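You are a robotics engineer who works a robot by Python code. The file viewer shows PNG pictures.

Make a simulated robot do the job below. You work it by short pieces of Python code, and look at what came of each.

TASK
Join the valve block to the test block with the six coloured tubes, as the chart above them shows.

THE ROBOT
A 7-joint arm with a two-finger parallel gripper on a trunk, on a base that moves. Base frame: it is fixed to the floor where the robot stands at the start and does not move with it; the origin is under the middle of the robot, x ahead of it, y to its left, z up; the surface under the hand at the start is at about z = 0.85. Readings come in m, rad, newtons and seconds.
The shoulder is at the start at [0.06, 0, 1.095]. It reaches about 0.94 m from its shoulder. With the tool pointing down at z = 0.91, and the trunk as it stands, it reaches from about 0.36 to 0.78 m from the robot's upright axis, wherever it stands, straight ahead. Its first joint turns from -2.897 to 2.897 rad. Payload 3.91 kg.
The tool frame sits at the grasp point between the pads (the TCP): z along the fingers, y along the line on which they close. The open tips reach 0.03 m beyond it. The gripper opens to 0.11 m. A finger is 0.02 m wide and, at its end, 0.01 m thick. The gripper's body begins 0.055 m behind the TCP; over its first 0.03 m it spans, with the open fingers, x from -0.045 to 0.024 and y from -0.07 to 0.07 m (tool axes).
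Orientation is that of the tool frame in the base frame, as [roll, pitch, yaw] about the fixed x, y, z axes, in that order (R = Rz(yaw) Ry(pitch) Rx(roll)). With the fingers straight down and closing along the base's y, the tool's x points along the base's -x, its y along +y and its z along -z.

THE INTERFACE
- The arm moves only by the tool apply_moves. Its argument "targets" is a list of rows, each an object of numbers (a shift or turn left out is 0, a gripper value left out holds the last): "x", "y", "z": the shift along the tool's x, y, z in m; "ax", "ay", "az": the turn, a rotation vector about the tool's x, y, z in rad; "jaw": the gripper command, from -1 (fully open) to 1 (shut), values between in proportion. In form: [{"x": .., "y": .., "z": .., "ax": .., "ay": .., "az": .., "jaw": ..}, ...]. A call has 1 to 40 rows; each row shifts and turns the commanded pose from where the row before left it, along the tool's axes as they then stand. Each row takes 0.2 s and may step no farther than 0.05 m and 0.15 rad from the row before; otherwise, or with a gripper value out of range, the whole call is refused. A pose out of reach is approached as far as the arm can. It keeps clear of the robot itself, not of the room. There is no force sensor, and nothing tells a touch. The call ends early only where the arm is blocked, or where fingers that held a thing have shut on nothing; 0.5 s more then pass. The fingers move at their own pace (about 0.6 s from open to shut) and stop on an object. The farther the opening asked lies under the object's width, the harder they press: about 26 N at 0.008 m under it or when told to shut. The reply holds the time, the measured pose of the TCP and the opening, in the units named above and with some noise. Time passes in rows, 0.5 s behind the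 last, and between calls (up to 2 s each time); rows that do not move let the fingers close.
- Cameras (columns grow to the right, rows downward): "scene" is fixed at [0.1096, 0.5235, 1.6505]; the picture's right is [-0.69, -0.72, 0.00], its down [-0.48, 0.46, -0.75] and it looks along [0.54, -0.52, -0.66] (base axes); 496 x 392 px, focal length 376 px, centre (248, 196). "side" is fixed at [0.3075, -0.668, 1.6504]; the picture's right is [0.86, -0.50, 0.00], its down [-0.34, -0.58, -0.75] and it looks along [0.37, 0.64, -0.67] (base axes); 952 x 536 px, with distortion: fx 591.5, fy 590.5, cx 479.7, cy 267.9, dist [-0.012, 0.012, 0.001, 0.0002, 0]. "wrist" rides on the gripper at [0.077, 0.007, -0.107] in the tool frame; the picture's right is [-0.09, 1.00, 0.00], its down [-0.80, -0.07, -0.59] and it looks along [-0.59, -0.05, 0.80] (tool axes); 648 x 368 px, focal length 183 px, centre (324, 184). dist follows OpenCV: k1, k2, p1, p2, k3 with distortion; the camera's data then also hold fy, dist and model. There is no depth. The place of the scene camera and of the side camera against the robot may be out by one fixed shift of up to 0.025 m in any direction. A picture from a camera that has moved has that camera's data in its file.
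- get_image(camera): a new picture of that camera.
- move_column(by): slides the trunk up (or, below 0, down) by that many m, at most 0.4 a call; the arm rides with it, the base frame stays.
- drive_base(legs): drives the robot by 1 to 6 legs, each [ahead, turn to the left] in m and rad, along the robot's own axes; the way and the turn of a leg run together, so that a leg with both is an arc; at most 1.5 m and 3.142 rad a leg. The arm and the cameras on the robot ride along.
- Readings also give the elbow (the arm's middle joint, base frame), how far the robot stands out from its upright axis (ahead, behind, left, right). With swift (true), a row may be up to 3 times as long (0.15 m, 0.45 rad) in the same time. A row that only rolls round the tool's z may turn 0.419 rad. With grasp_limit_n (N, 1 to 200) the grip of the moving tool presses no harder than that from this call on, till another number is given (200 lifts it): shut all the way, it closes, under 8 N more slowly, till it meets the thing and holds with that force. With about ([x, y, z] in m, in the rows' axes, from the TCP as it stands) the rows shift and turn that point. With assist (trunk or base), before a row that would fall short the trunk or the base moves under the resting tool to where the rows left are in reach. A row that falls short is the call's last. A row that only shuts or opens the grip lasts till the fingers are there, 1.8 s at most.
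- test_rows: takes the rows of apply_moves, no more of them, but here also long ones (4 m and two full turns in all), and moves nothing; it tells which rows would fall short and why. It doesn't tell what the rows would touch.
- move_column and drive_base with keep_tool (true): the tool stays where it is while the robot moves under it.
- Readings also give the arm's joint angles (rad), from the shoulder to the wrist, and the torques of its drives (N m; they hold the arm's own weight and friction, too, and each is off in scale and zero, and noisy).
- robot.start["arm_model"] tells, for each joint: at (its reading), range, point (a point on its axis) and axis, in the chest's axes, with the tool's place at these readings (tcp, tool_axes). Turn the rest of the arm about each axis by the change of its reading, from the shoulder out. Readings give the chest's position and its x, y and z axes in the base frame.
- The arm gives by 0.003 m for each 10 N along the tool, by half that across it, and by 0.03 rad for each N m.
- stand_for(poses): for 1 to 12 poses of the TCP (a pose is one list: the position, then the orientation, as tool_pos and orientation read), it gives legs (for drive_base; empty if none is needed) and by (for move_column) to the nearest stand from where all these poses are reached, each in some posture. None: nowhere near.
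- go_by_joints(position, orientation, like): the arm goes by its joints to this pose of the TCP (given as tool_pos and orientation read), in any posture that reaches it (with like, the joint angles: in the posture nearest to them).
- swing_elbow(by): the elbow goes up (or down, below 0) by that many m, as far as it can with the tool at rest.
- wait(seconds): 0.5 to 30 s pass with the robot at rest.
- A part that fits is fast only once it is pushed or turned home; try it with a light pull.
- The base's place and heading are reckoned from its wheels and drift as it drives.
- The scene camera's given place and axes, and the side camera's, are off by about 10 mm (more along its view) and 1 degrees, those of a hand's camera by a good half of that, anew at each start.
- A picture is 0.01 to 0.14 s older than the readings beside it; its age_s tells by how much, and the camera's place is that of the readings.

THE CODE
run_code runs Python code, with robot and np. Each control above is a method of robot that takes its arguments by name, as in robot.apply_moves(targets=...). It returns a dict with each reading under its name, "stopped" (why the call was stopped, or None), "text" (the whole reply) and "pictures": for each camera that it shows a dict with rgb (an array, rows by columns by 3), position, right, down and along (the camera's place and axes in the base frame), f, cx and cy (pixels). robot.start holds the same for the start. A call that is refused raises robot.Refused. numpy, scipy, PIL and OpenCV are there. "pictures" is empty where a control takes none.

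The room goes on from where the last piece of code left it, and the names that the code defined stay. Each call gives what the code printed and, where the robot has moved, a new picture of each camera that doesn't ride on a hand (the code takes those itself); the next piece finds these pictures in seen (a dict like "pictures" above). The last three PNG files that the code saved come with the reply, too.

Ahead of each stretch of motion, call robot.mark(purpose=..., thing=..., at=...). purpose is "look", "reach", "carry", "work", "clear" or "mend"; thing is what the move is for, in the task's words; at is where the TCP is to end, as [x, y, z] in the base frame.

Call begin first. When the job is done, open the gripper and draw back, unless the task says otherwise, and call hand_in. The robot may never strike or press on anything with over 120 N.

Request:
begin()

```text
The code runs in /workdir/runs/start0.
t: 0.0
tool_pos: [0.4633, -0.1502, 1.2838]
orientation: [-3.142, 0.0, 3.141]
width: 0.1099
joint angles: [0.408, 0.106, 0.056, 1.515, -0.007, 1.518, -0.351]
joint torques: [0.75, -13.27, -0.1, -9.43, -0.02, 0.08, -0.1]
elbow: [0.1298, -0.0283, 1.4665]
trunk travel left (down, up): [-0.54, 0.07]
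robot x, y, heading: [-0.0015, 0.0009, -0.008]
stands out: [0.512, 0.25, 0.258, 0.258]
chest position: [-0.0005, 0.0004, 1.0944]
chest axes: [[1.0, 0.0, 0.0], [0.0, 1.0, 0.0], [0.0, 0.0, 1.0]]
at 0 s; pictures: scene, side
```

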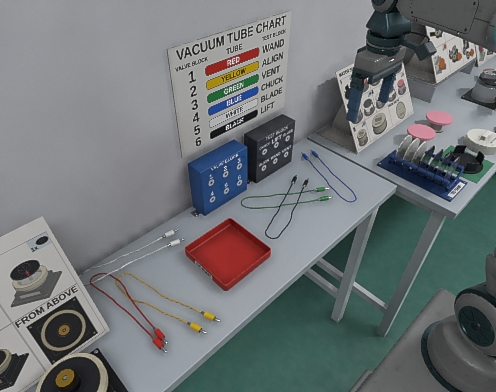

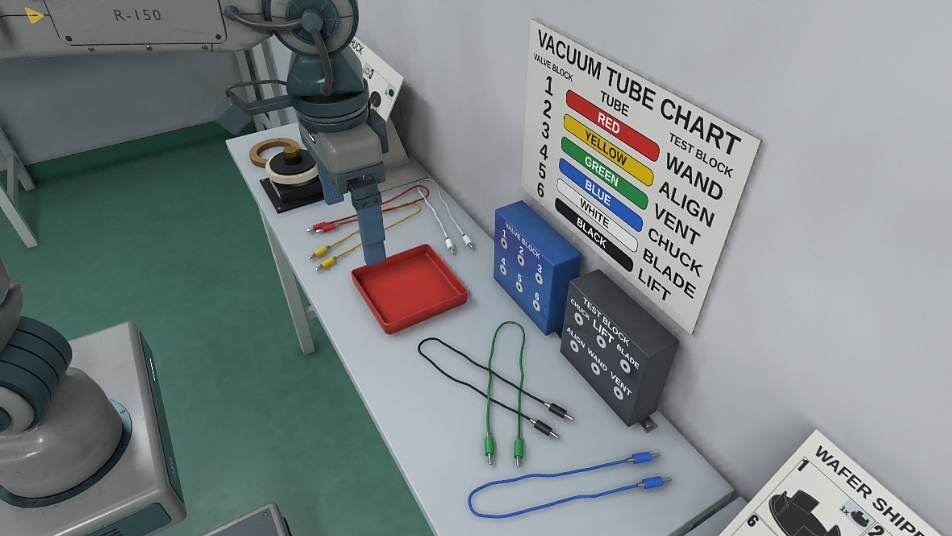

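```python
import cv2, json
from PIL import Image
print(robot.start.keys())
print(robot.start['text'])
print(robot.start['arm_model'])
print([m for m in dir(robot) if not m.startswith('_')])
P={}
for c in ['scene','side','wrist']:
    r=robot.get_image(camera=c)
    P[c]=r['pictures'][c]
    print(c,{k:v for k,v in P[c].items() if k!='rgb'})
def save(a,name,s=1,box=None):
    if isinstance(a,dict): a=a['rgb']
    a=np.asarray(a)
    if box: a=a[box[1]:box[3],box[0]:box[2]]
    if s!=1: a=cv2.resize(a,None,fx=s,fy=s,interpolation=cv2.INTER_CUBIC)
    Image.fromarray(a).save(name)
save(P['scene'],'a.png',3);save(P['side'],'b.png',2);save(P['wrist'],'c.png',2)
```

```text
dict_keys(['stopped', 'text', 't', 'tool_pos', 'orientation', 'width', 'joint angles', 'joint torques', 'elbow', 'trunk travel left (down, up)', 'robot x, y, heading', 'stands out', 'chest position', 'chest axes', 'pictures', 'arm_model'])
t: 0.0
tool_pos: [0.4633, -0.1502, 1.2838]
orientation: [-3.142, 0.0, 3.141]
width: 0.1099
joint angles: [0.408, 0.106, 0.056, 1.515, -0.007, 1.518, -0.351]
joint torques: [0.75, -13.27, -0.1, -9.43, -0.02, 0.08, -0.1]
elbow: [0.1298, -0.0283, 1.4665]
trunk travel left (down, up): [-0.54, 0.07]
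robot x, y, heading: [-0.0015, 0.0009, -0.008]
stands out: [0.512, 0.25, 0.258, 0.258]
chest position: [-0.0005, 0.0004, 1.0944]
chest axes: [[1.0, 0.0, 0.0], [0.0, 1.0, 0.0], [0.0, 0.0, 1.0]]
{'at': [0.40841, 0.10716, 0.05655, 1.51529, -0.00611, 1.51913, -0.35151], 'range': [[-2.86234, 2.86234], [-1.46608, 2.05949], [-2.56563, 2.56563], [0.03491, 2.56563], [-2.86234, 2.86234], [-2.00713, 2.00713], [-3.00197, 3.00197]], 'point': [[0.06, 0.0, -0.1599], [0.06, 0.0, 0.0001], [0.0712, -0.0049, 0.1134], [0.1326, -0.0291, 0.3738], [0.2393, -0.0686, 0.4058], [0.4624, -0.1505, 0.3935], [0.4624, -0.1505, 0.3235]], 'axis': [[0.0, 0.0, -1.0], [0.3972, 0.9177, 0.0], [0.0982, -0.0425, 0.9943], [0.3449, 0.9386, 0.0061], [0.9375, -0.3442, -0.0516], [0.3446, 0.9387, -0.0001], [0.0, -0.0001, -1.0]], 'slides': [False, False, False, False, False, False, False], 'tcp': [0.4624, -0.1505, 0.1885], 'tool_axes': [[-1.0, 0.0004, 0.0], [0.0004, 1.0, -0.0001], [0.0, -0.0001, -1.0]]}
['Refused', 'start']
scene {'position': array([0.1096, 0.5235, 1.6505]), 'right': array([-0.6893, -0.7244,  0.    ]), 'down': array([-0.4814,  0.4581, -0.7472]), 'along': array([ 0.5413, -0.5151, -0.6645]), 'f': 376.2, 'cx': 248.0, 'cy': 196.0, 'age_s': 0.071}
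side {'position': array([ 0.3075, -0.668 ,  1.6504]), 'right': array([ 0.8642, -0.5032,  0.    ]), 'down': array([-0.3356, -0.5764, -0.7451]), 'along': array([ 0.3749,  0.6439, -0.6669]), 'f': 591.5, 'cx': 479.7, 'cy': 267.9, 'fy': 590.5, 'dist': array([-0.012 ,  0.012 ,  0.001 ,  0.0002,  0.    ]), 'model': 'radial', 'age_s': 0.102}
wrist {'position': array([ 0.3859, -0.1438,  1.3902]), 'right': array([8.890e-02, 9.961e-01, 2.000e-04]), 'down': array([ 0.8004, -0.0715,  0.5953]), 'along': array([ 0.5929, -0.0528, -0.8035]), 'f': 182.9, 'cx': 324.0, 'cy': 184.0, 'age_s': 0.054}
at 0 s; pictures: a.png, b.png, c.png
```

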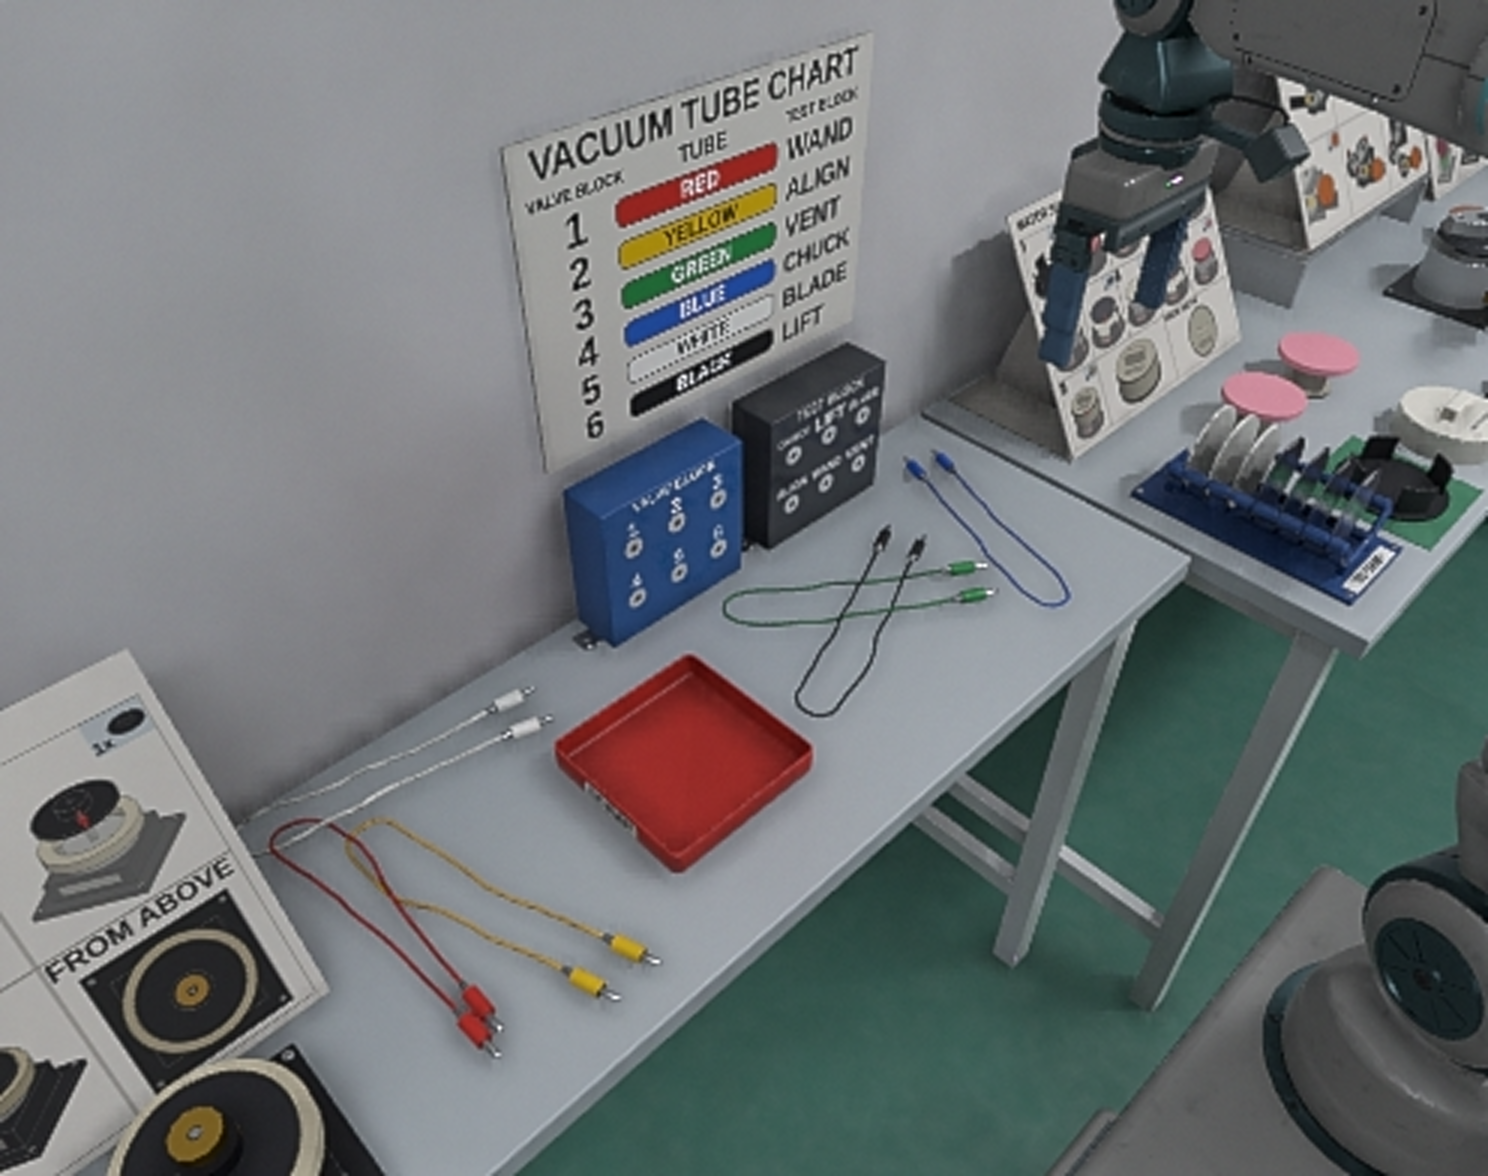

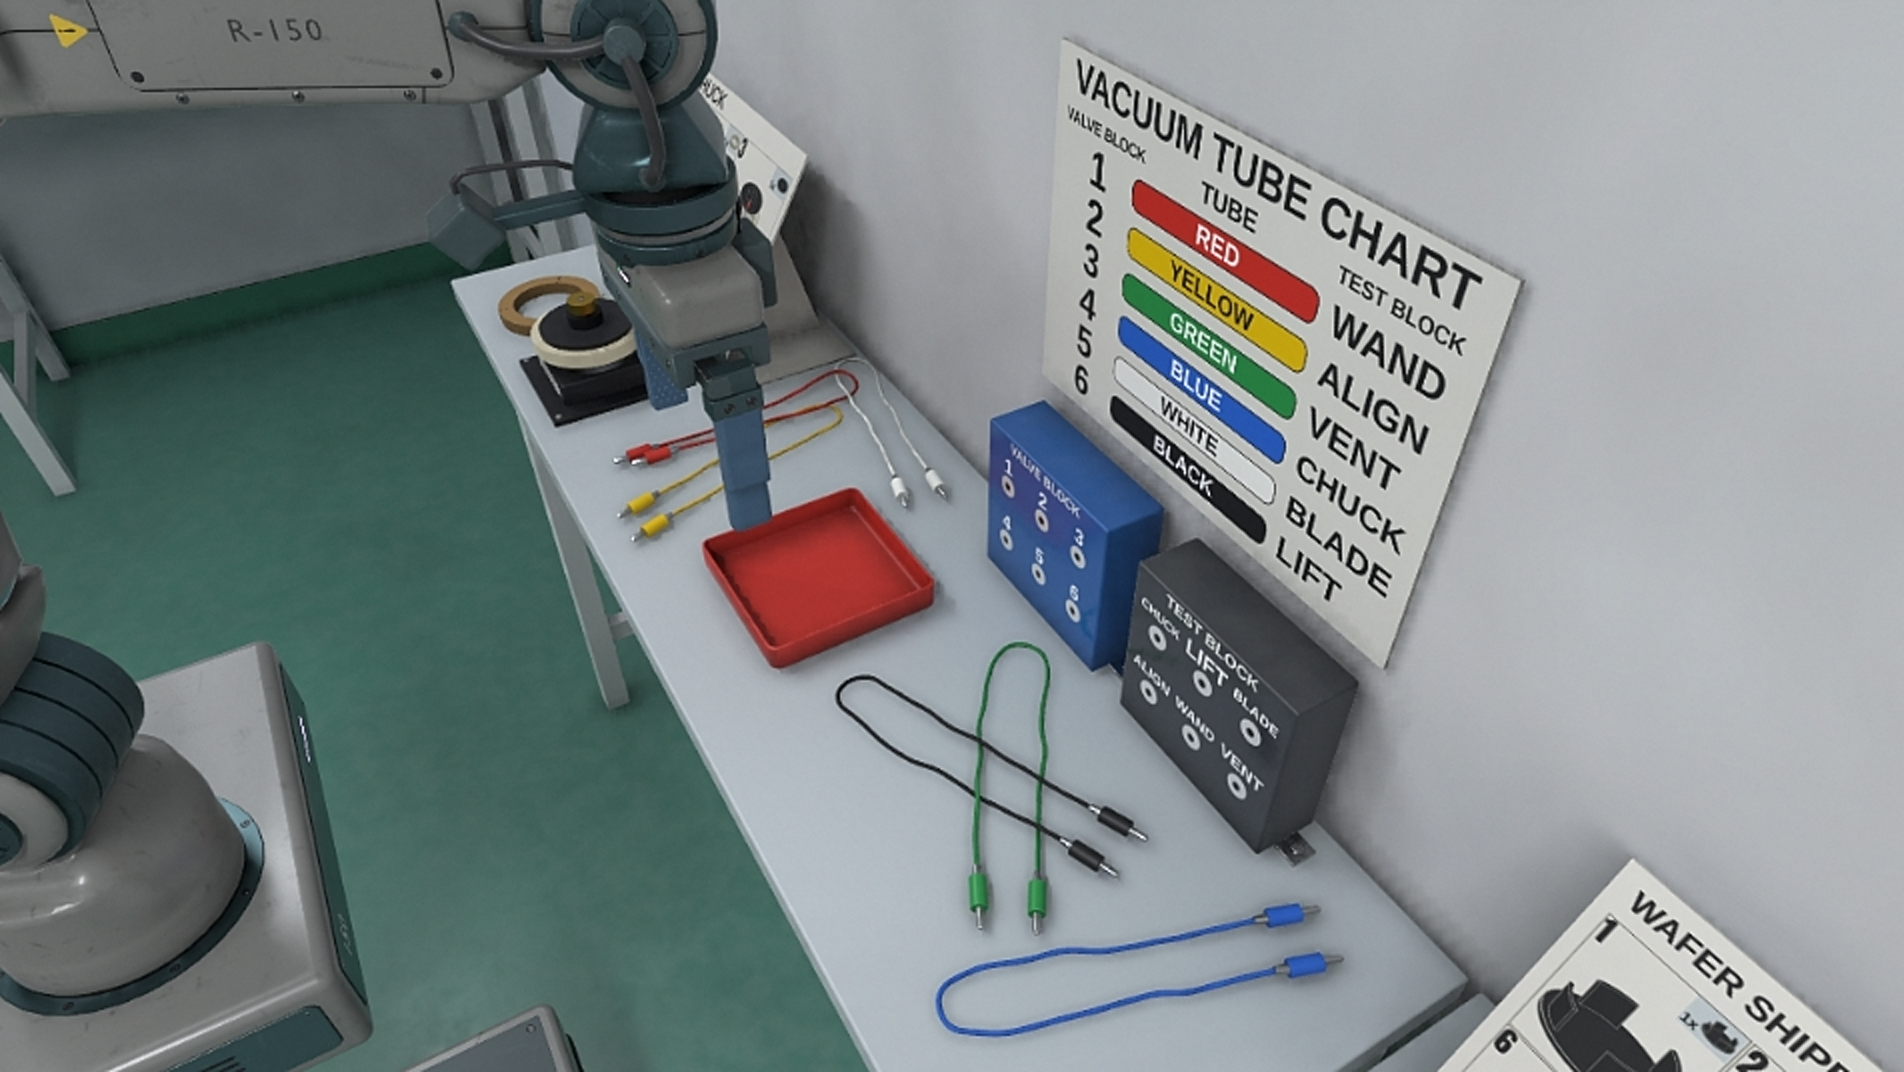

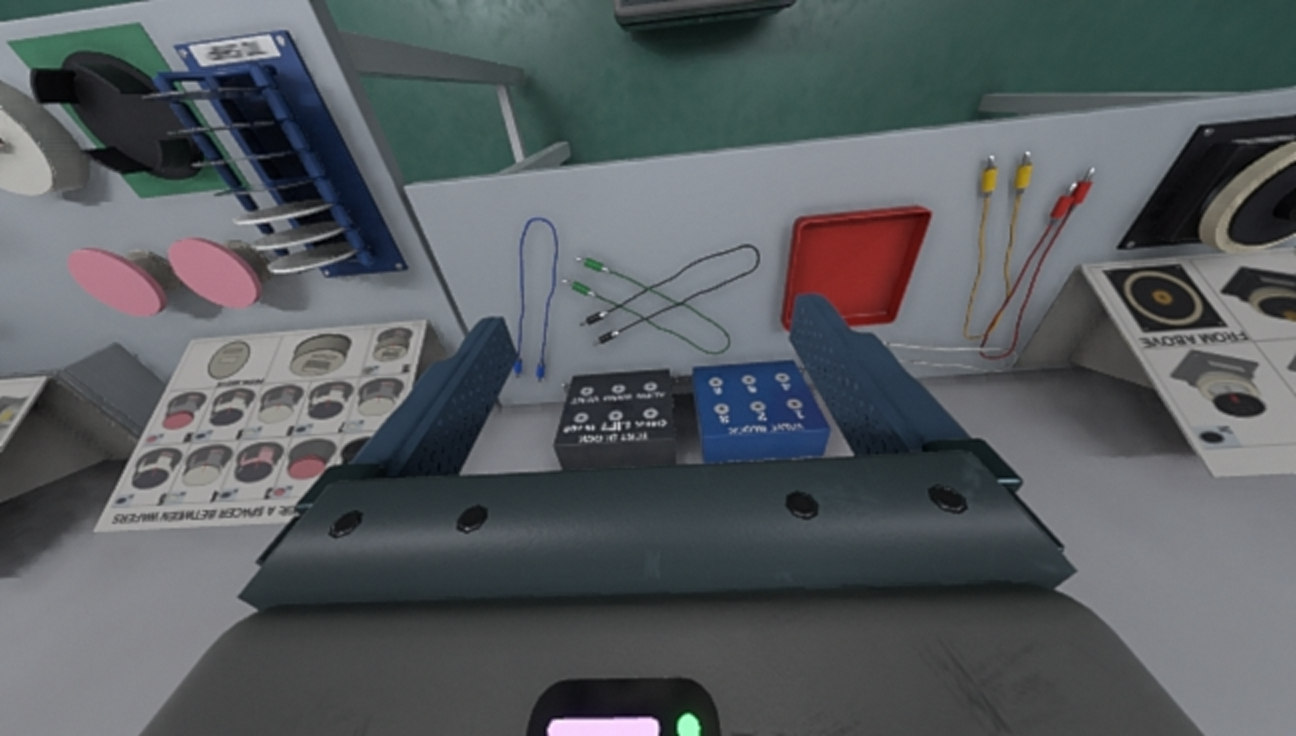

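```python
def avg(cam,n=8):
    L=[robot.get_image(camera=cam) for i in range(n)]
    p=dict(L[0]['pictures'][cam])
    p['rgb']=np.clip(np.mean([l['pictures'][cam]['rgb'] for l in L],0)+.5,0,255).astype(np.uint8)
    for k in ['position','right','down','along']:
        p[k]=np.mean([l['pictures'][cam][k] for l in L],0)
    p['L']=[{k:v for k,v in l.items() if k!='pictures'} for l in L]
    p['poss']=[l['pictures'][cam]['position'] for l in L]
    return p
P0={c:avg(c) for c in ['scene','side','wrist']}
print(P0['wrist']['L'][0],P0['wrist']['L'][-1]);print(P0['wrist']['poss'])
def zoom(a,name,box,s,grid=10,pts=None):
    if isinstance(a,dict): a=a['rgb']
    x0,y0,x1,y1=box
    c=cv2.resize(a[y0:y1,x0:x1],None,fx=s,fy=s,interpolation=cv2.INTER_CUBIC).copy()
    if grid:
        for x in range((x0//grid+1)*grid,x1,grid):
            X=int((x-x0+.5)*s); cv2.line(c,(X,0),(X,8),(255,0,255),1); cv2.putText(c,str(x),(X-12,20),0,0.38,(255,0,255),1)
        for y in range((y0//grid+1)*grid,y1,grid):
            Y=int((y-y0+.5)*s); cv2.line(c,(0,Y),(8,Y),(255,0,255),1); cv2.putText(c,str(y),(10,Y+4),0,0.38,(255,0,255),1)
    if pts is not None:
        for p in pts:
            cv2.drawMarker(c,(int(round((p[0]-x0+.5)*s-.5)),int(round((p[1]-y0+.5)*s-.5))),(255,0,255),cv2.MARKER_CROSS,9,1)
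    if name: Image.fromarray(c).save(name)
    return c
zoom(P0['side'],'a.png',(480,190,690,440),5)
zoom(P0['side'],'b.png',(460,380,700,530),6)
zoom(P0['side'],'c.png',(290,160,500,290),7);
```

```text
{'stopped': None, 'text': 'taken', 'taken': ''} {'stopped': None, 'text': 'taken', 'taken': ''}
[array([ 0.3859, -0.1438,  1.3902]), array([ 0.3859, -0.1438,  1.3902]), array([ 0.3859, -0.1438,  1.3902]), array([ 0.3859, -0.1438,  1.3902]), array([ 0.3859, -0.1438,  1.3902]), array([ 0.3859, -0.1438,  1.3902]), array([ 0.3859, -0.1438,  1.3902]), array([ 0.3859, -0.1438,  1.3902])]
at 0 s; pictures: a.png, b.png, c.png
```

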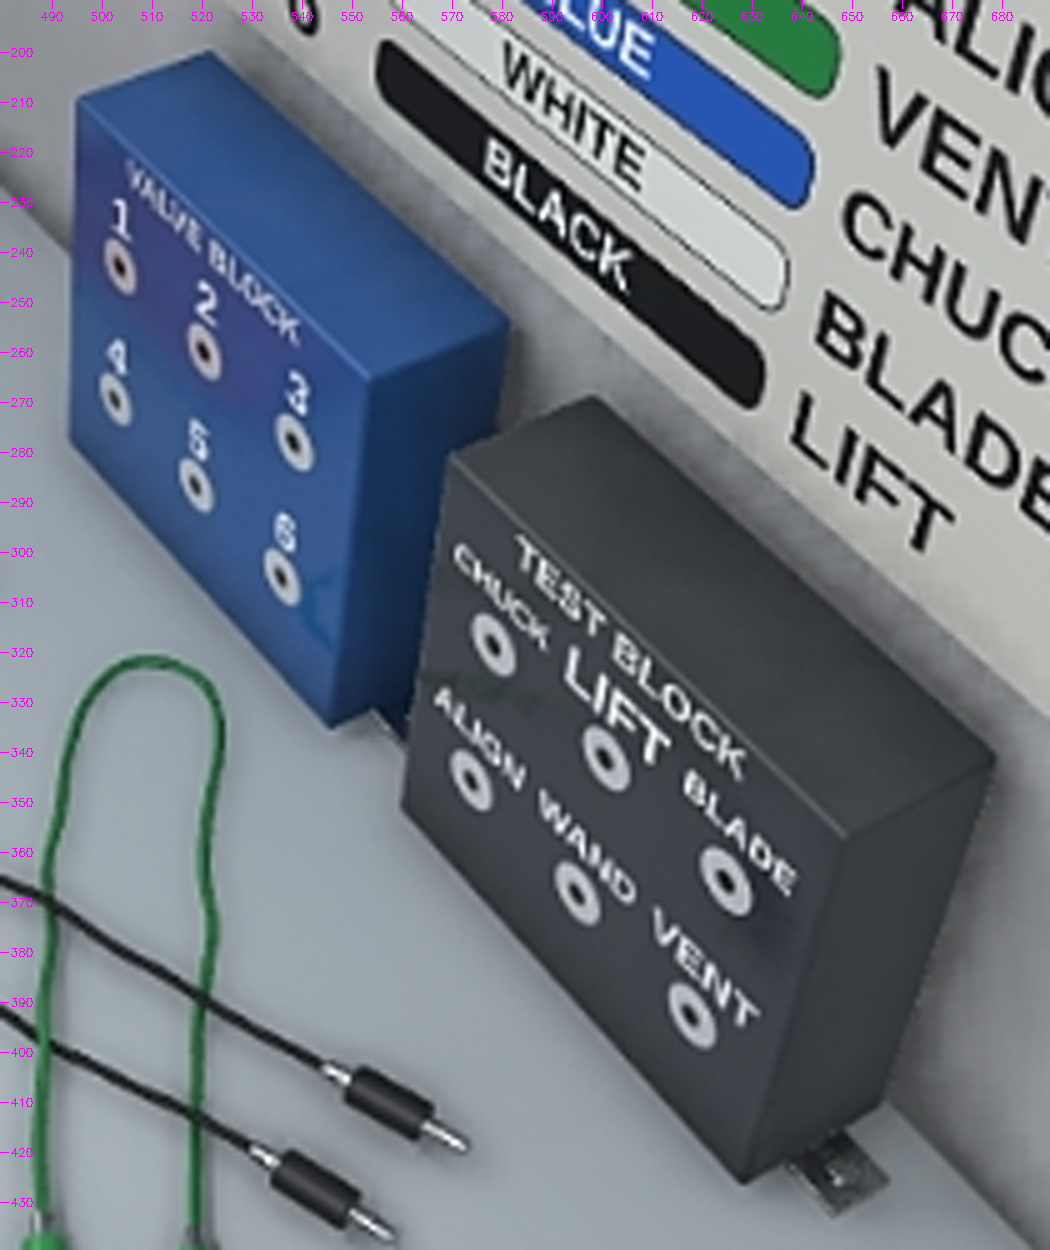

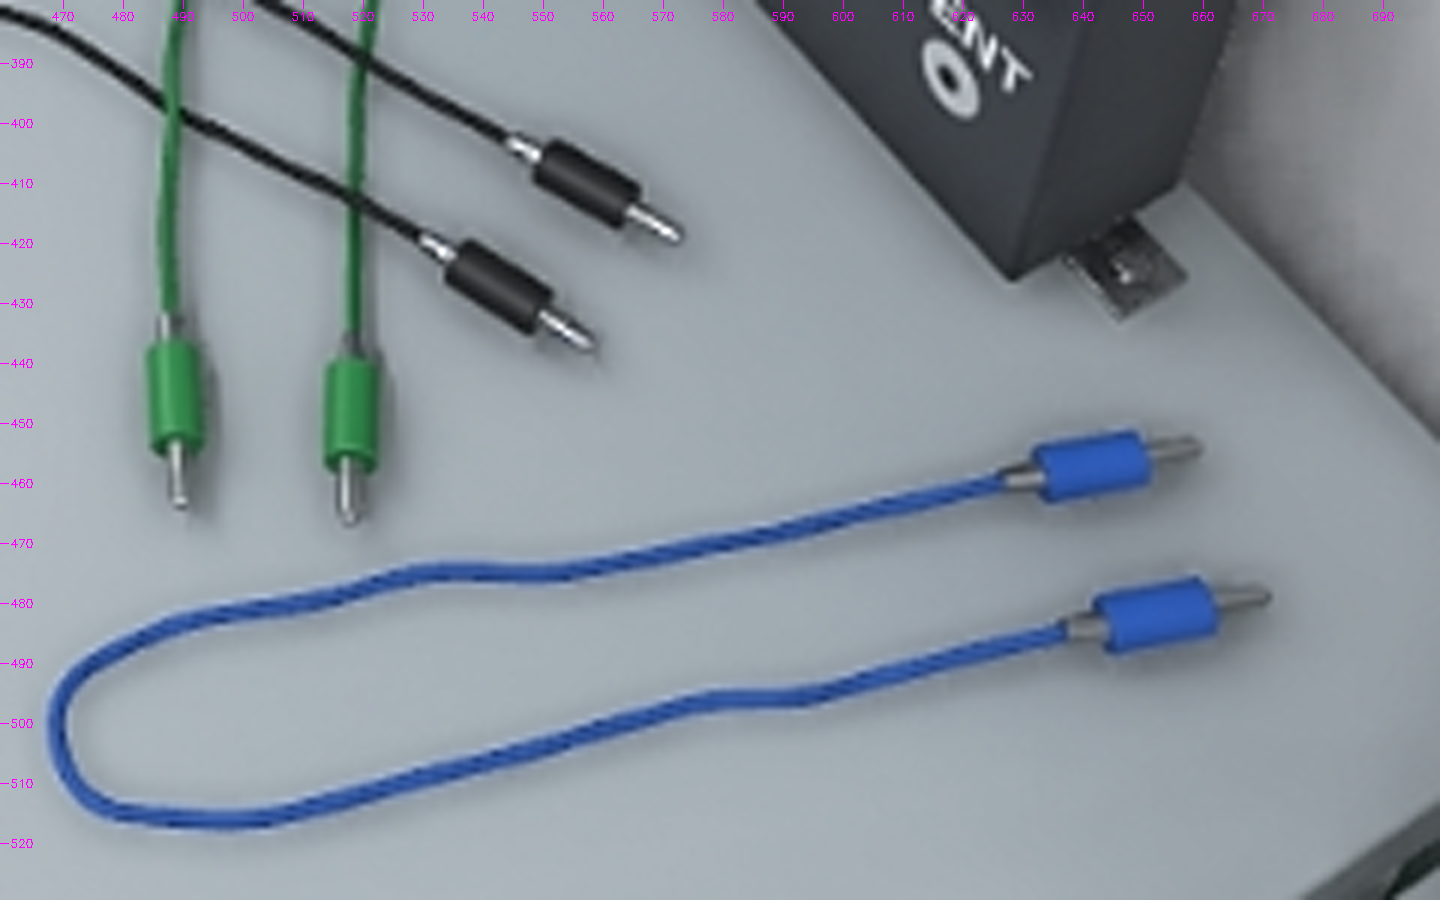

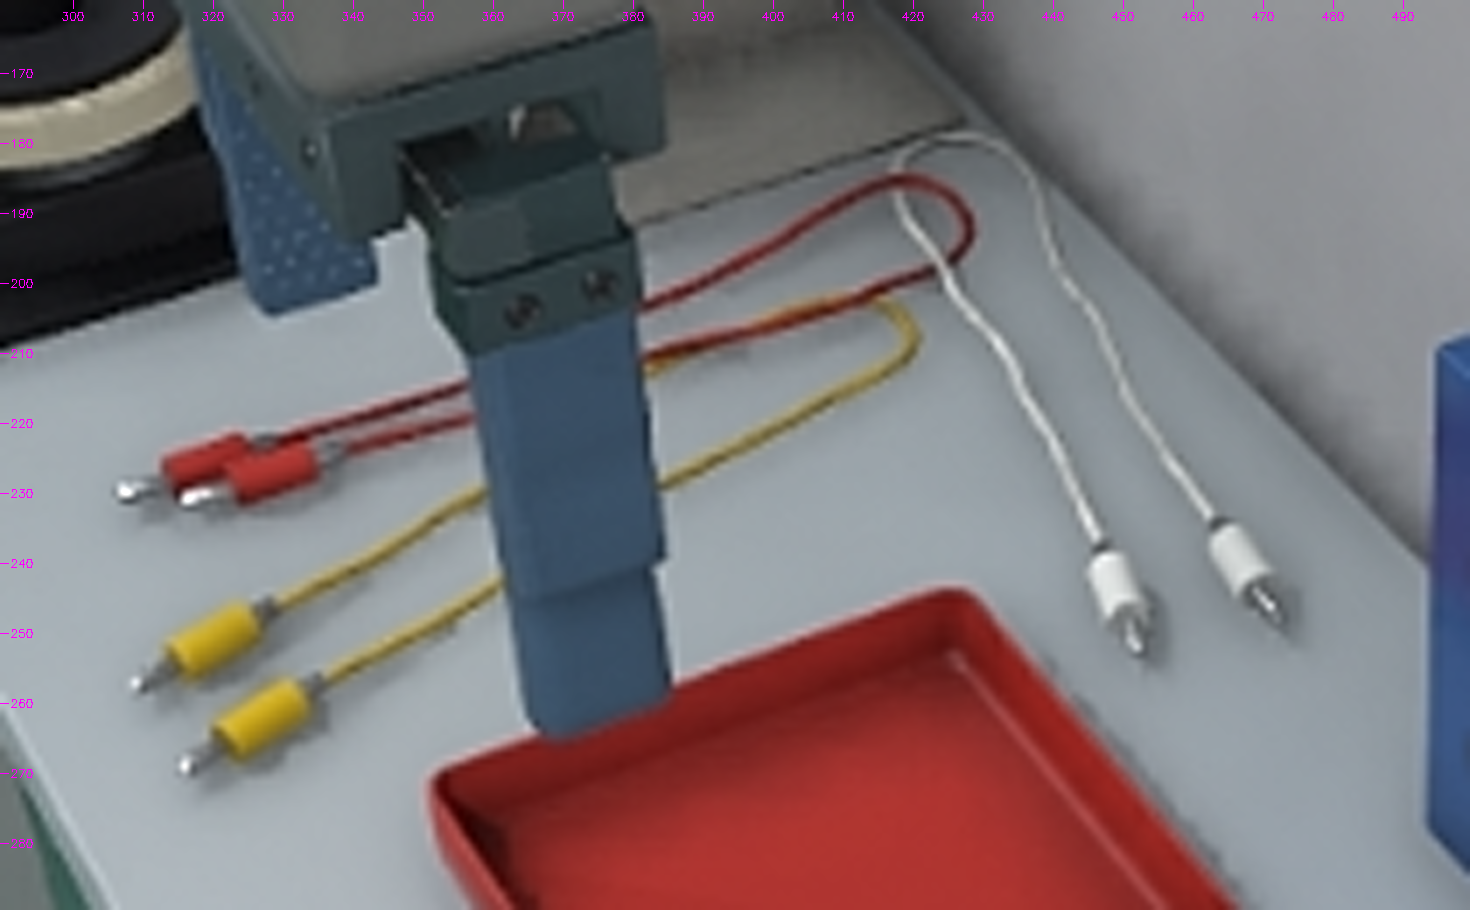

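```python
zoom(P0['scene'],'a.png',(180,105,370,250),7)
zoom(P0['scene'],'b.png',(70,215,240,365),7)
zoom(P0['wrist'],'c.png',(245,60,560,240),5);
```

```text
at 0 s; pictures: a.png, b.png, c.png
```

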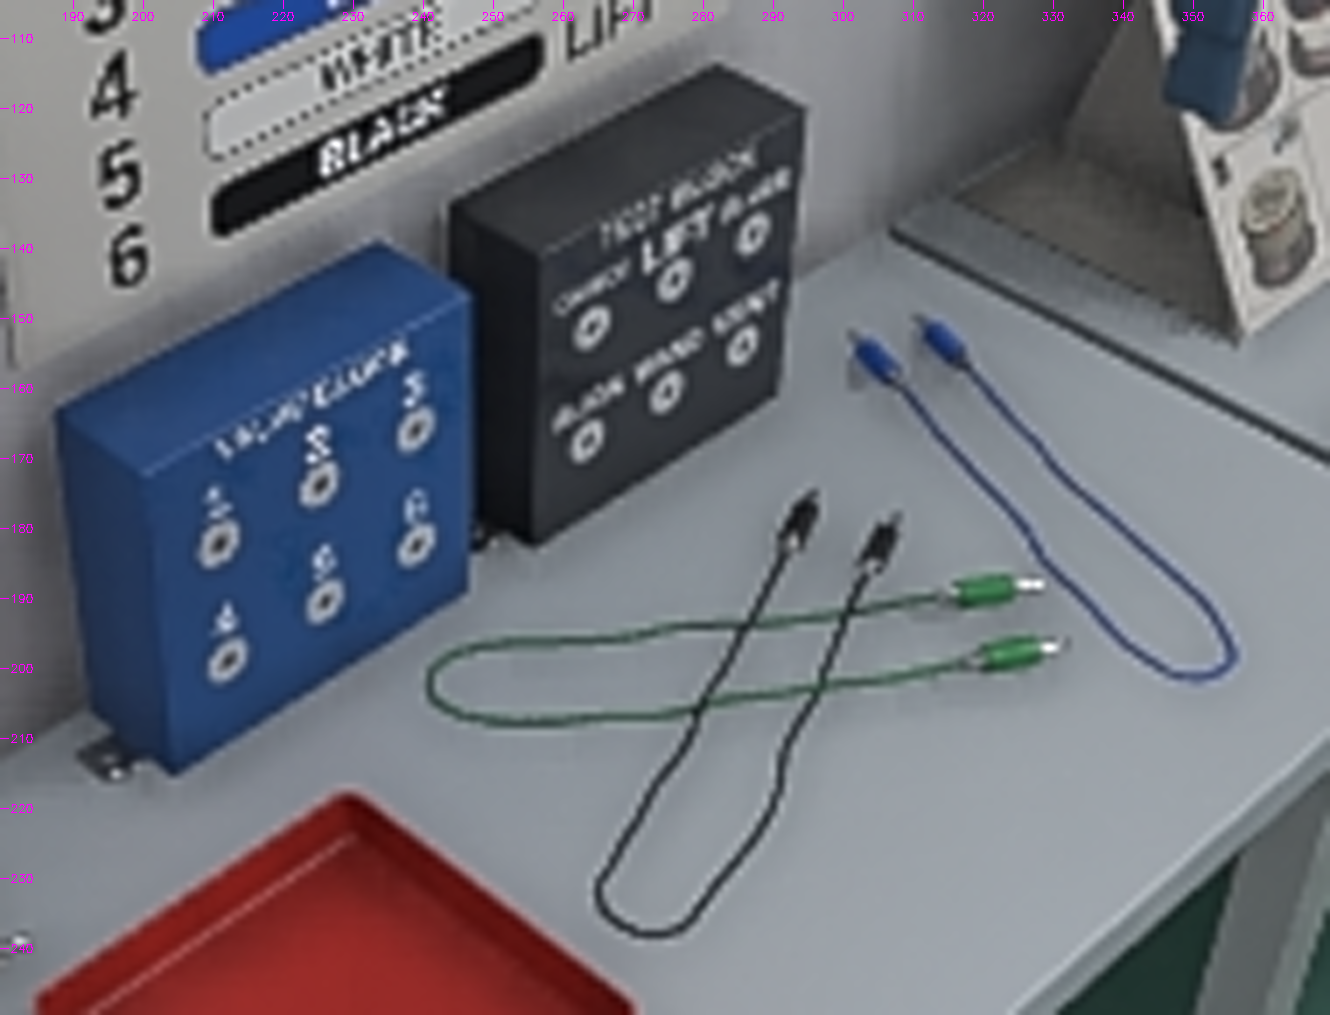

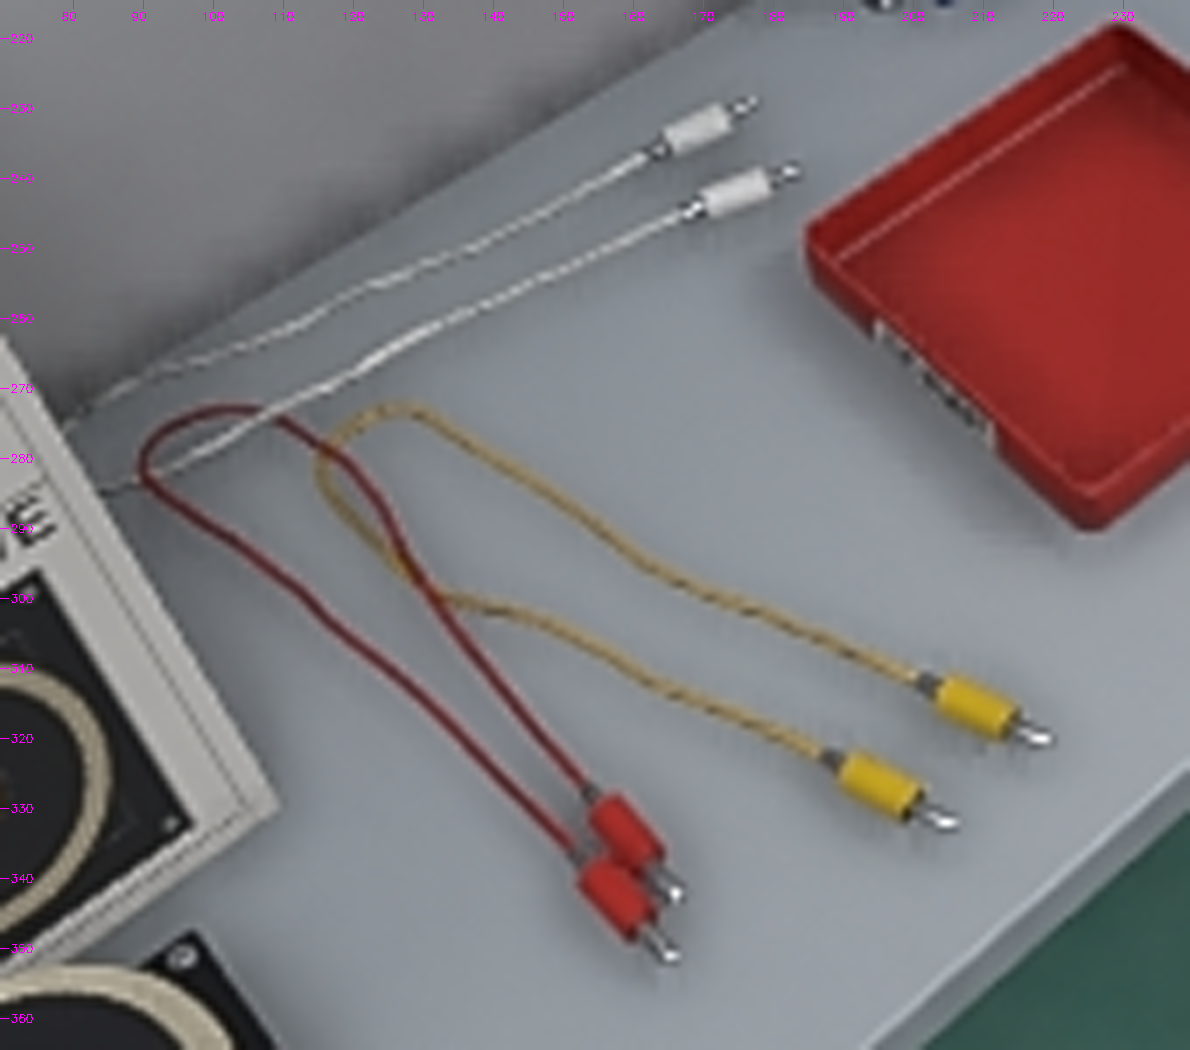

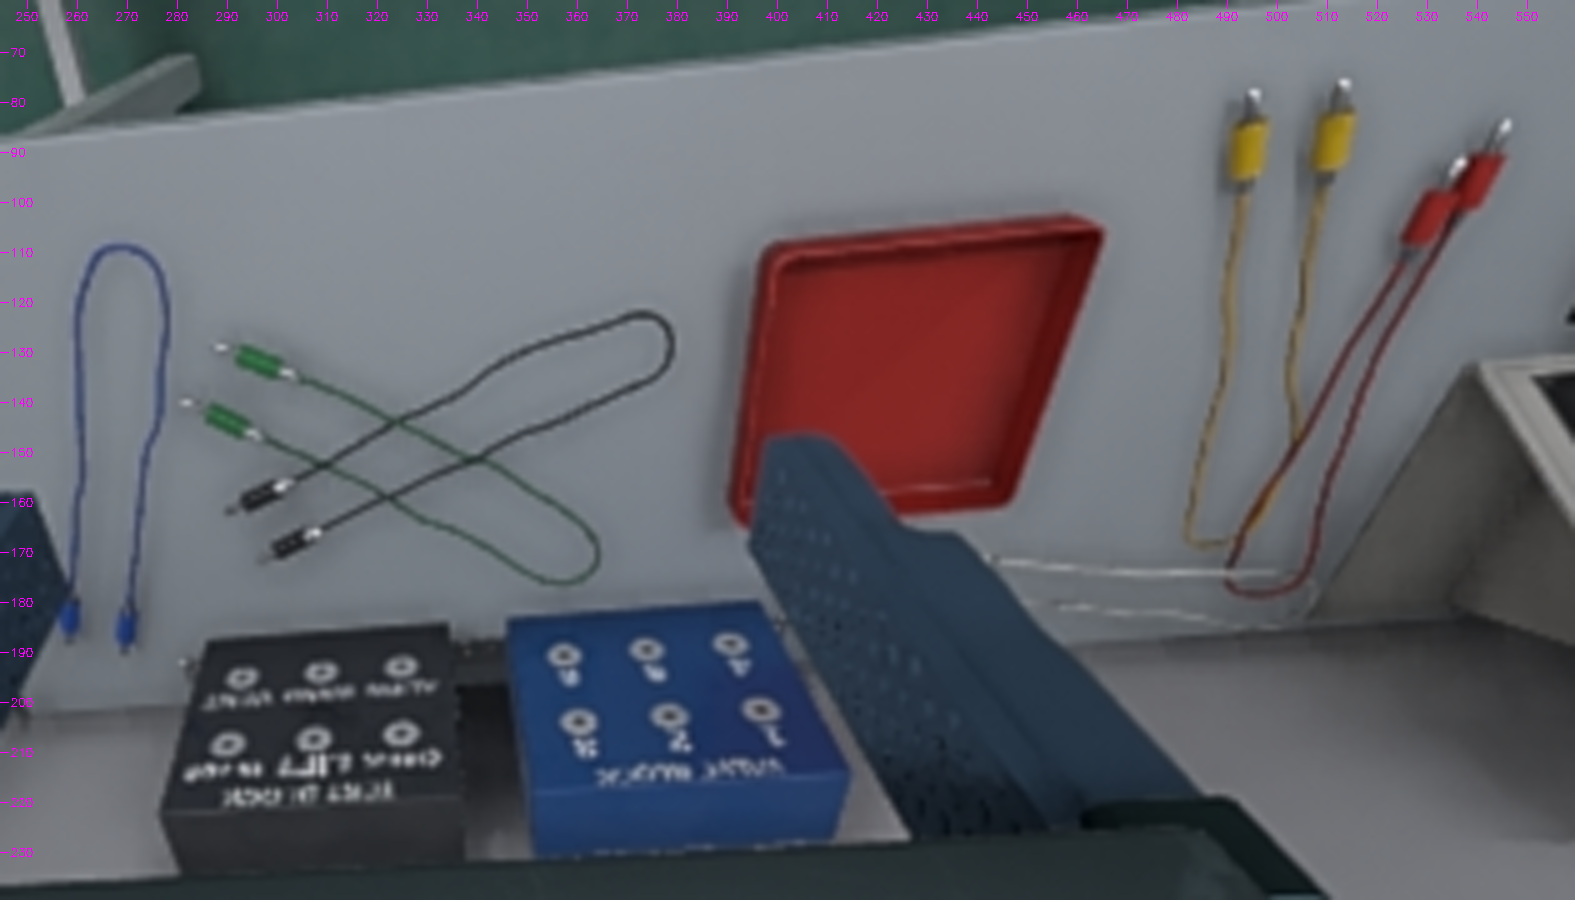

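```python
from scipy.spatial.transform import Rotation as Rot
from scipy.optimize import least_squares
np.set_printoptions(precision=4,suppress=True,linewidth=160)
def cz(d,x0,y0,s): return {k:np.array([v[0]/s+x0,v[1]/s+y0]) for k,v in d.items()}
O={}
O['side']={**cz({'1':(120,266),'2':(204,351),'3':(294,442),'4':(115,398),'5':(196,484),'6':(282,577),'CHUCK':(493,645),'LIFT':(606,759),'BLADE':(726,880),'ALIGN':(472,780),'WAND':(578,894),'VENT':(692,1015),
 'vFTL':(77,99),'vFTR':(369,380),'vBTL':(210,50),'vBTR':(511,321),'vFBL':(69,440),'vFBR':(331,728),'tFTL':(451,455),'tFTR':(847,837),'tBTL':(594,394),'tBTR':(997,759),'tFBL':(401,805),'tFBR':(745,1185)},480,190,5),
 **cz({'greenA':(176,397),'greenB':(352,414),'blackA':(499,287),'blackB':(587,184),'blueA':(1092,466),'blueB':(1156,615)},460,380,6),
 **cz({'yellowA':(262,717),'yellowB':(213,640),'redA':(272,472),'redB':(207,461),'whiteA':(1116,586),'whiteB':(1240,560)},290,160,7)}
O['scene']={**cz({'1':(218,544),'2':(318,485),'3':(415,428),'4':(227,661),'5':(324,601),'6':(416,545),'CHUCK':(591,328),'LIFT':(673,280),'BLADE':(752,234),'ALIGN':(586,441),'WAND':(665,392),'VENT':(742,345),
 'vFTL':(145,476),'vFTR':(472,293),'vBTL':(55,413),'vBTR':(379,240),'vFBL':(175,777),'vFBR':(468,588),'tFTL':(541,255),'tFTR':(806,109),'tBTL':(448,202),'tBTR':(717,63),'tFBL':(536,548),'tFBR':(778,393),
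 'greenA':(1011,653),'greenB':(985,590),'blackA':(880,545),'blackB':(799,520),'blueA':(874,358),'blueB':(941,341)},180,105,7),
 **cz({'yellowA':(976,707),'yellowB':(881,787),'redA':(627,833),'redB':(617,899),'whiteA':(736,191),'whiteB':(697,127)},70,215,7)}
O['wrist']=cz({'1':(761,710),'2':(669,716),'3':(578,722),'4':(730,644),'5':(647,650),'6':(564,656),'CHUCK':(401,733),'LIFT':(314,739),'BLADE':(228,744),'ALIGN':(401,666),'WAND':(321,672),'VENT':(242,678),
 'greenA':(258,361),'greenB':(228,420),'blackA':(259,496),'blackB':(289,544),'blueA':(127,628),'blueB':(70,618),'yellowA':(1248,150),'yellowB':(1334,141),'redA':(1430,218),'redB':(1478,182),
 'vFBR':(506,619),'vFBL':(759,601),'tFBL':(448,624),'tFBR':(206,640)},245,60,5)
class Cam:
    def __init__(s,p,R,f,cx,cy,fy=None,dist=None):
        s.p=np.array(p,float);s.R=np.array(R,float);s.f=f;s.fy=fy or f;s.cx=cx;s.cy=cy;s.dist=dist
    @staticmethod
    def of(p):
        R=Rot.from_matrix(np.array([p['right'],p['down'],p['along']]).T).as_matrix()
        return Cam(p['position'],R,p['f'],p['cx'],p['cy'],p.get('fy'),p.get('dist'))
    def mod(s,d):
        return Cam(s.p+s.R@d[:3],s.R@Rot.from_rotvec(d[3:6]).as_matrix(),s.f,s.cx,s.cy,s.fy,s.dist)
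    def proj(s,X):
        c=(np.asarray(X)-s.p)@s.R
        x=c[...,0]/c[...,2];y=c[...,1]/c[...,2]
        if s.dist is not None:
            k1,k2,p1,p2,k3=s.dist;r2=x*x+y*y;k=1+k1*r2+k2*r2*r2
            x,y=x*k+2*p1*x*y+p2*(r2+2*x*x),y*k+p1*(r2+2*y*y)+2*p2*x*y
        return np.stack([s.f*x+s.cx,s.fy*y+s.cy],-1)
    def ray(s,uv):
        x=(uv[0]-s.cx)/s.f;y=(uv[1]-s.cy)/s.fy
        if s.dist is not None:
            x,y=cv2.undistortPoints(np.array([[[x,y]]]),np.eye(3),np.array(s.dist))[0,0]
        d=s.R@np.array([x,y,1]);return d/np.linalg.norm(d)
    def hit(s,uv,v,ax=2):
        d=s.ray(uv);return s.p+d*(v-s.p[ax])/d[ax]
C0={c:Cam.of(P0[c]) for c in P0}
def tri(obs):
    A=np.zeros((3,3));b=np.zeros(3)
    for c,uv in obs:
        d=c.ray(uv);M=np.eye(3)-np.outer(d,d);A+=M;b+=M@c.p
    return np.linalg.solve(A,b)
names=list(O['side'])
X0={n:tri([(C0[c],O[c][n]) for c in O if n in O[c]]) for n in names}
cams=['scene','side','wrist']
plugs=[n for n in names if n[-1] in 'AB' and n[0].islower() and len(n)>=4 and n[:2] not in('vF','vB','tF','tB')]
def res(v):
    r=[];X=dict(zip(names,v[18:].reshape(-1,3)))
    for i,c in enumerate(cams):
        d=v[6*i:6*i+6];cm=C0[c].mod(d)
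        sp,sr=(0.004,0.006) if c=='wrist' else (0.015,0.012)
        r+=list(d[:3]/sp)+list(d[3:]/sr)
        for n,uv in O[c].items(): r+=list((cm.proj(X[n])-uv)/0.25)
    zp=np.array([X[n][2] for n in plugs]);r+=list((zp-zp.mean())/0.0007)
    for a,b in [('1','4'),('2','5'),('3','6'),('CHUCK','ALIGN'),('LIFT','WAND'),('BLADE','VENT')]: r+=[(X[a][1]-X[b][1])/0.0005]
    return np.array(r)
s=least_squares(res,np.r_[np.zeros(18),np.ravel([X0[n] for n in names])],loss='soft_l1')
print(s.cost,s.x[:18].reshape(3,6))
X=dict(zip(names,s.x[18:].reshape(-1,3)))
C={c:C0[c].mod(s.x[6*i:6*i+6]) for i,c in enumerate(cams)}
for n in names: print(n,X[n],X0[n],[np.round(np.linalg.norm(C[c].proj(X[n])-O[c][n]),2) for c in cams if n in O[c]])
```

```text
23.093499306222498 [[-0.0085 -0.0145 -0.0107 -0.013   0.0087 -0.0051]
 [ 0.0035 -0.0155  0.0161  0.0002 -0.0016  0.0031]
 [-0.0014 -0.0015  0.0002  0.0039 -0.0077 -0.0067]]
1 [0.7708 0.0373 0.9767] [0.7717 0.0368 0.9722] [np.float64(0.08), np.float64(0.03), np.float64(0.05)]
2 [ 0.7712 -0.0171  0.9768] [ 0.7732 -0.0177  0.9713] [np.float64(0.15), np.float64(0.07), np.float64(0.07)]
3 [ 0.7713 -0.0717  0.9775] [ 0.7741 -0.0728  0.9709] [np.float64(0.17), np.float64(0.06), np.float64(0.05)]
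4 [0.7704 0.0374 0.9127] [0.7722 0.0368 0.9075] [np.float64(0.07), np.float64(0.09), np.float64(0.18)]
5 [ 0.7709 -0.0171  0.913 ] [ 0.7733 -0.0177  0.9068] [np.float64(0.02), np.float64(0.04), np.float64(0.06)]
6 [ 0.7712 -0.0716  0.9129] [ 0.7747 -0.0725  0.9054] [np.float64(0.03), np.float64(0.03), np.float64(0.09)]
CHUCK [ 0.7721 -0.1797  0.9769] [ 0.777  -0.182   0.9678] [np.float64(0.04), np.float64(0.03), np.float64(0.04)]
LIFT [ 0.773  -0.2341  0.9766] [ 0.7788 -0.2373  0.9665] [np.float64(0.01), np.float64(0.05), np.float64(0.12)]
BLADE [ 0.7731 -0.2882  0.9771] [ 0.7797 -0.2926  0.9658] [np.float64(0.03), np.float64(0.04), np.float64(0.09)]
ALIGN [ 0.7721 -0.1798  0.9127] [ 0.7774 -0.1822  0.9026] [np.float64(0.0), np.float64(0.06), np.float64(0.16)]
WAND [ 0.7726 -0.2341  0.9125] [ 0.779  -0.2376  0.9013] [np.float64(0.08), np.float64(0.03), np.float64(0.06)]
VENT [ 0.7729 -0.2883  0.9131] [ 0.78   -0.293   0.9008] [np.float64(0.04), np.float64(0.03), np.float64(0.04)]
vFTL [0.7715 0.0696 1.03  ] [0.7708 0.0655 1.021 ] [np.float64(0.11), np.float64(0.07)]
vFTR [ 0.7725 -0.1057  1.0307] [ 0.7739 -0.1113  1.0203] [np.float64(0.04), np.float64(0.02)]
vBTL [0.828  0.0704 1.0301] [0.828  0.0663 1.0211] [np.float64(0.43), np.float64(0.2)]
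vBTR [ 0.8295 -0.1047  1.0297] [ 0.8317 -0.1104  1.0197] [np.float64(0.01), np.float64(0.0)]
vFBL [0.7707 0.0697 0.8657] [0.7723 0.0693 0.861 ] [np.float64(0.1), np.float64(0.02), np.float64(0.18)]
vFBR [ 0.7725 -0.1055  0.866 ] [ 0.7771 -0.1069  0.8572] [np.float64(0.12), np.float64(0.07), np.float64(0.06)]
tFTL [ 0.7736 -0.147   1.0308] [ 0.7753 -0.1531  1.0198] [np.float64(0.2), np.float64(0.09)]
tFTR [ 0.7756 -0.3216  1.0298] [ 0.7794 -0.3306  1.0172] [np.float64(0.16), np.float64(0.06)]
tBTL [ 0.8301 -0.1463  1.03  ] [ 0.8329 -0.1525  1.0197] [np.float64(0.09), np.float64(0.05)]
tBTR [ 0.8305 -0.3216  1.0297] [ 0.8355 -0.3307  1.0179] [np.float64(0.07), np.float64(0.03)]
tFBL [ 0.772  -0.1473  0.8672] [ 0.7769 -0.1492  0.8576] [np.float64(0.33), np.float64(0.05), np.float64(0.23)]
tFBR [ 0.7744 -0.3224  0.8657] [ 0.7823 -0.3278  0.852 ] [np.float64(0.09), np.float64(0.05), np.float64(0.08)]
greenA [ 0.5705 -0.2464  0.873 ] [ 0.5741 -0.2503  0.858 ] [np.float64(0.24), np.float64(0.25), np.float64(0.28)]
greenB [ 0.6055 -0.2719  0.8726] [ 0.6098 -0.2762  0.8575] [np.float64(0.33), np.float64(0.22), np.float64(0.36)]
blackA [ 0.6572 -0.2609  0.8731] [ 0.6627 -0.2651  0.8594] [np.float64(0.11), np.float64(0.07), np.float64(0.15)]
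blackB [ 0.6945 -0.2471  0.8731] [ 0.7004 -0.2511  0.8601] [np.float64(0.26), np.float64(0.08), np.float64(0.27)]
blueA [ 0.7532 -0.3739  0.8723] [ 0.7627 -0.3805  0.8568] [np.float64(0.48), np.float64(0.35), np.float64(0.29)]
blueB [ 0.7398 -0.4109  0.8723] [ 0.7498 -0.4188  0.8561] [np.float64(0.4), np.float64(0.27), np.float64(0.59)]
yellowA [0.5039 0.2713 0.8726] [0.5022 0.2706 0.8699] [np.float64(0.07), np.float64(0.03), np.float64(0.02)]
yellowB [0.5031 0.3117 0.8726] [0.5012 0.3106 0.8707] [np.float64(0.11), np.float64(0.11), np.float64(0.14)]
redA [0.5455 0.3801 0.8726] [0.5431 0.3779 0.8723] [np.float64(0.19), np.float64(0.31), np.float64(0.04)]
redB [0.5296 0.3948 0.8726] [0.5271 0.3924 0.8726] [np.float64(0.06), np.float64(0.03), np.float64(0.08)]
whiteA [0.7413 0.1982 0.8732] [0.7404 0.1934 0.8646] [np.float64(0.11), np.float64(0.14)]
whiteB [0.779  0.1901 0.8734] [0.7785 0.1852 0.8651] [np.float64(0.19), np.float64(0.11)]
at 0 s; pictures: none, as the robot has not moved
```

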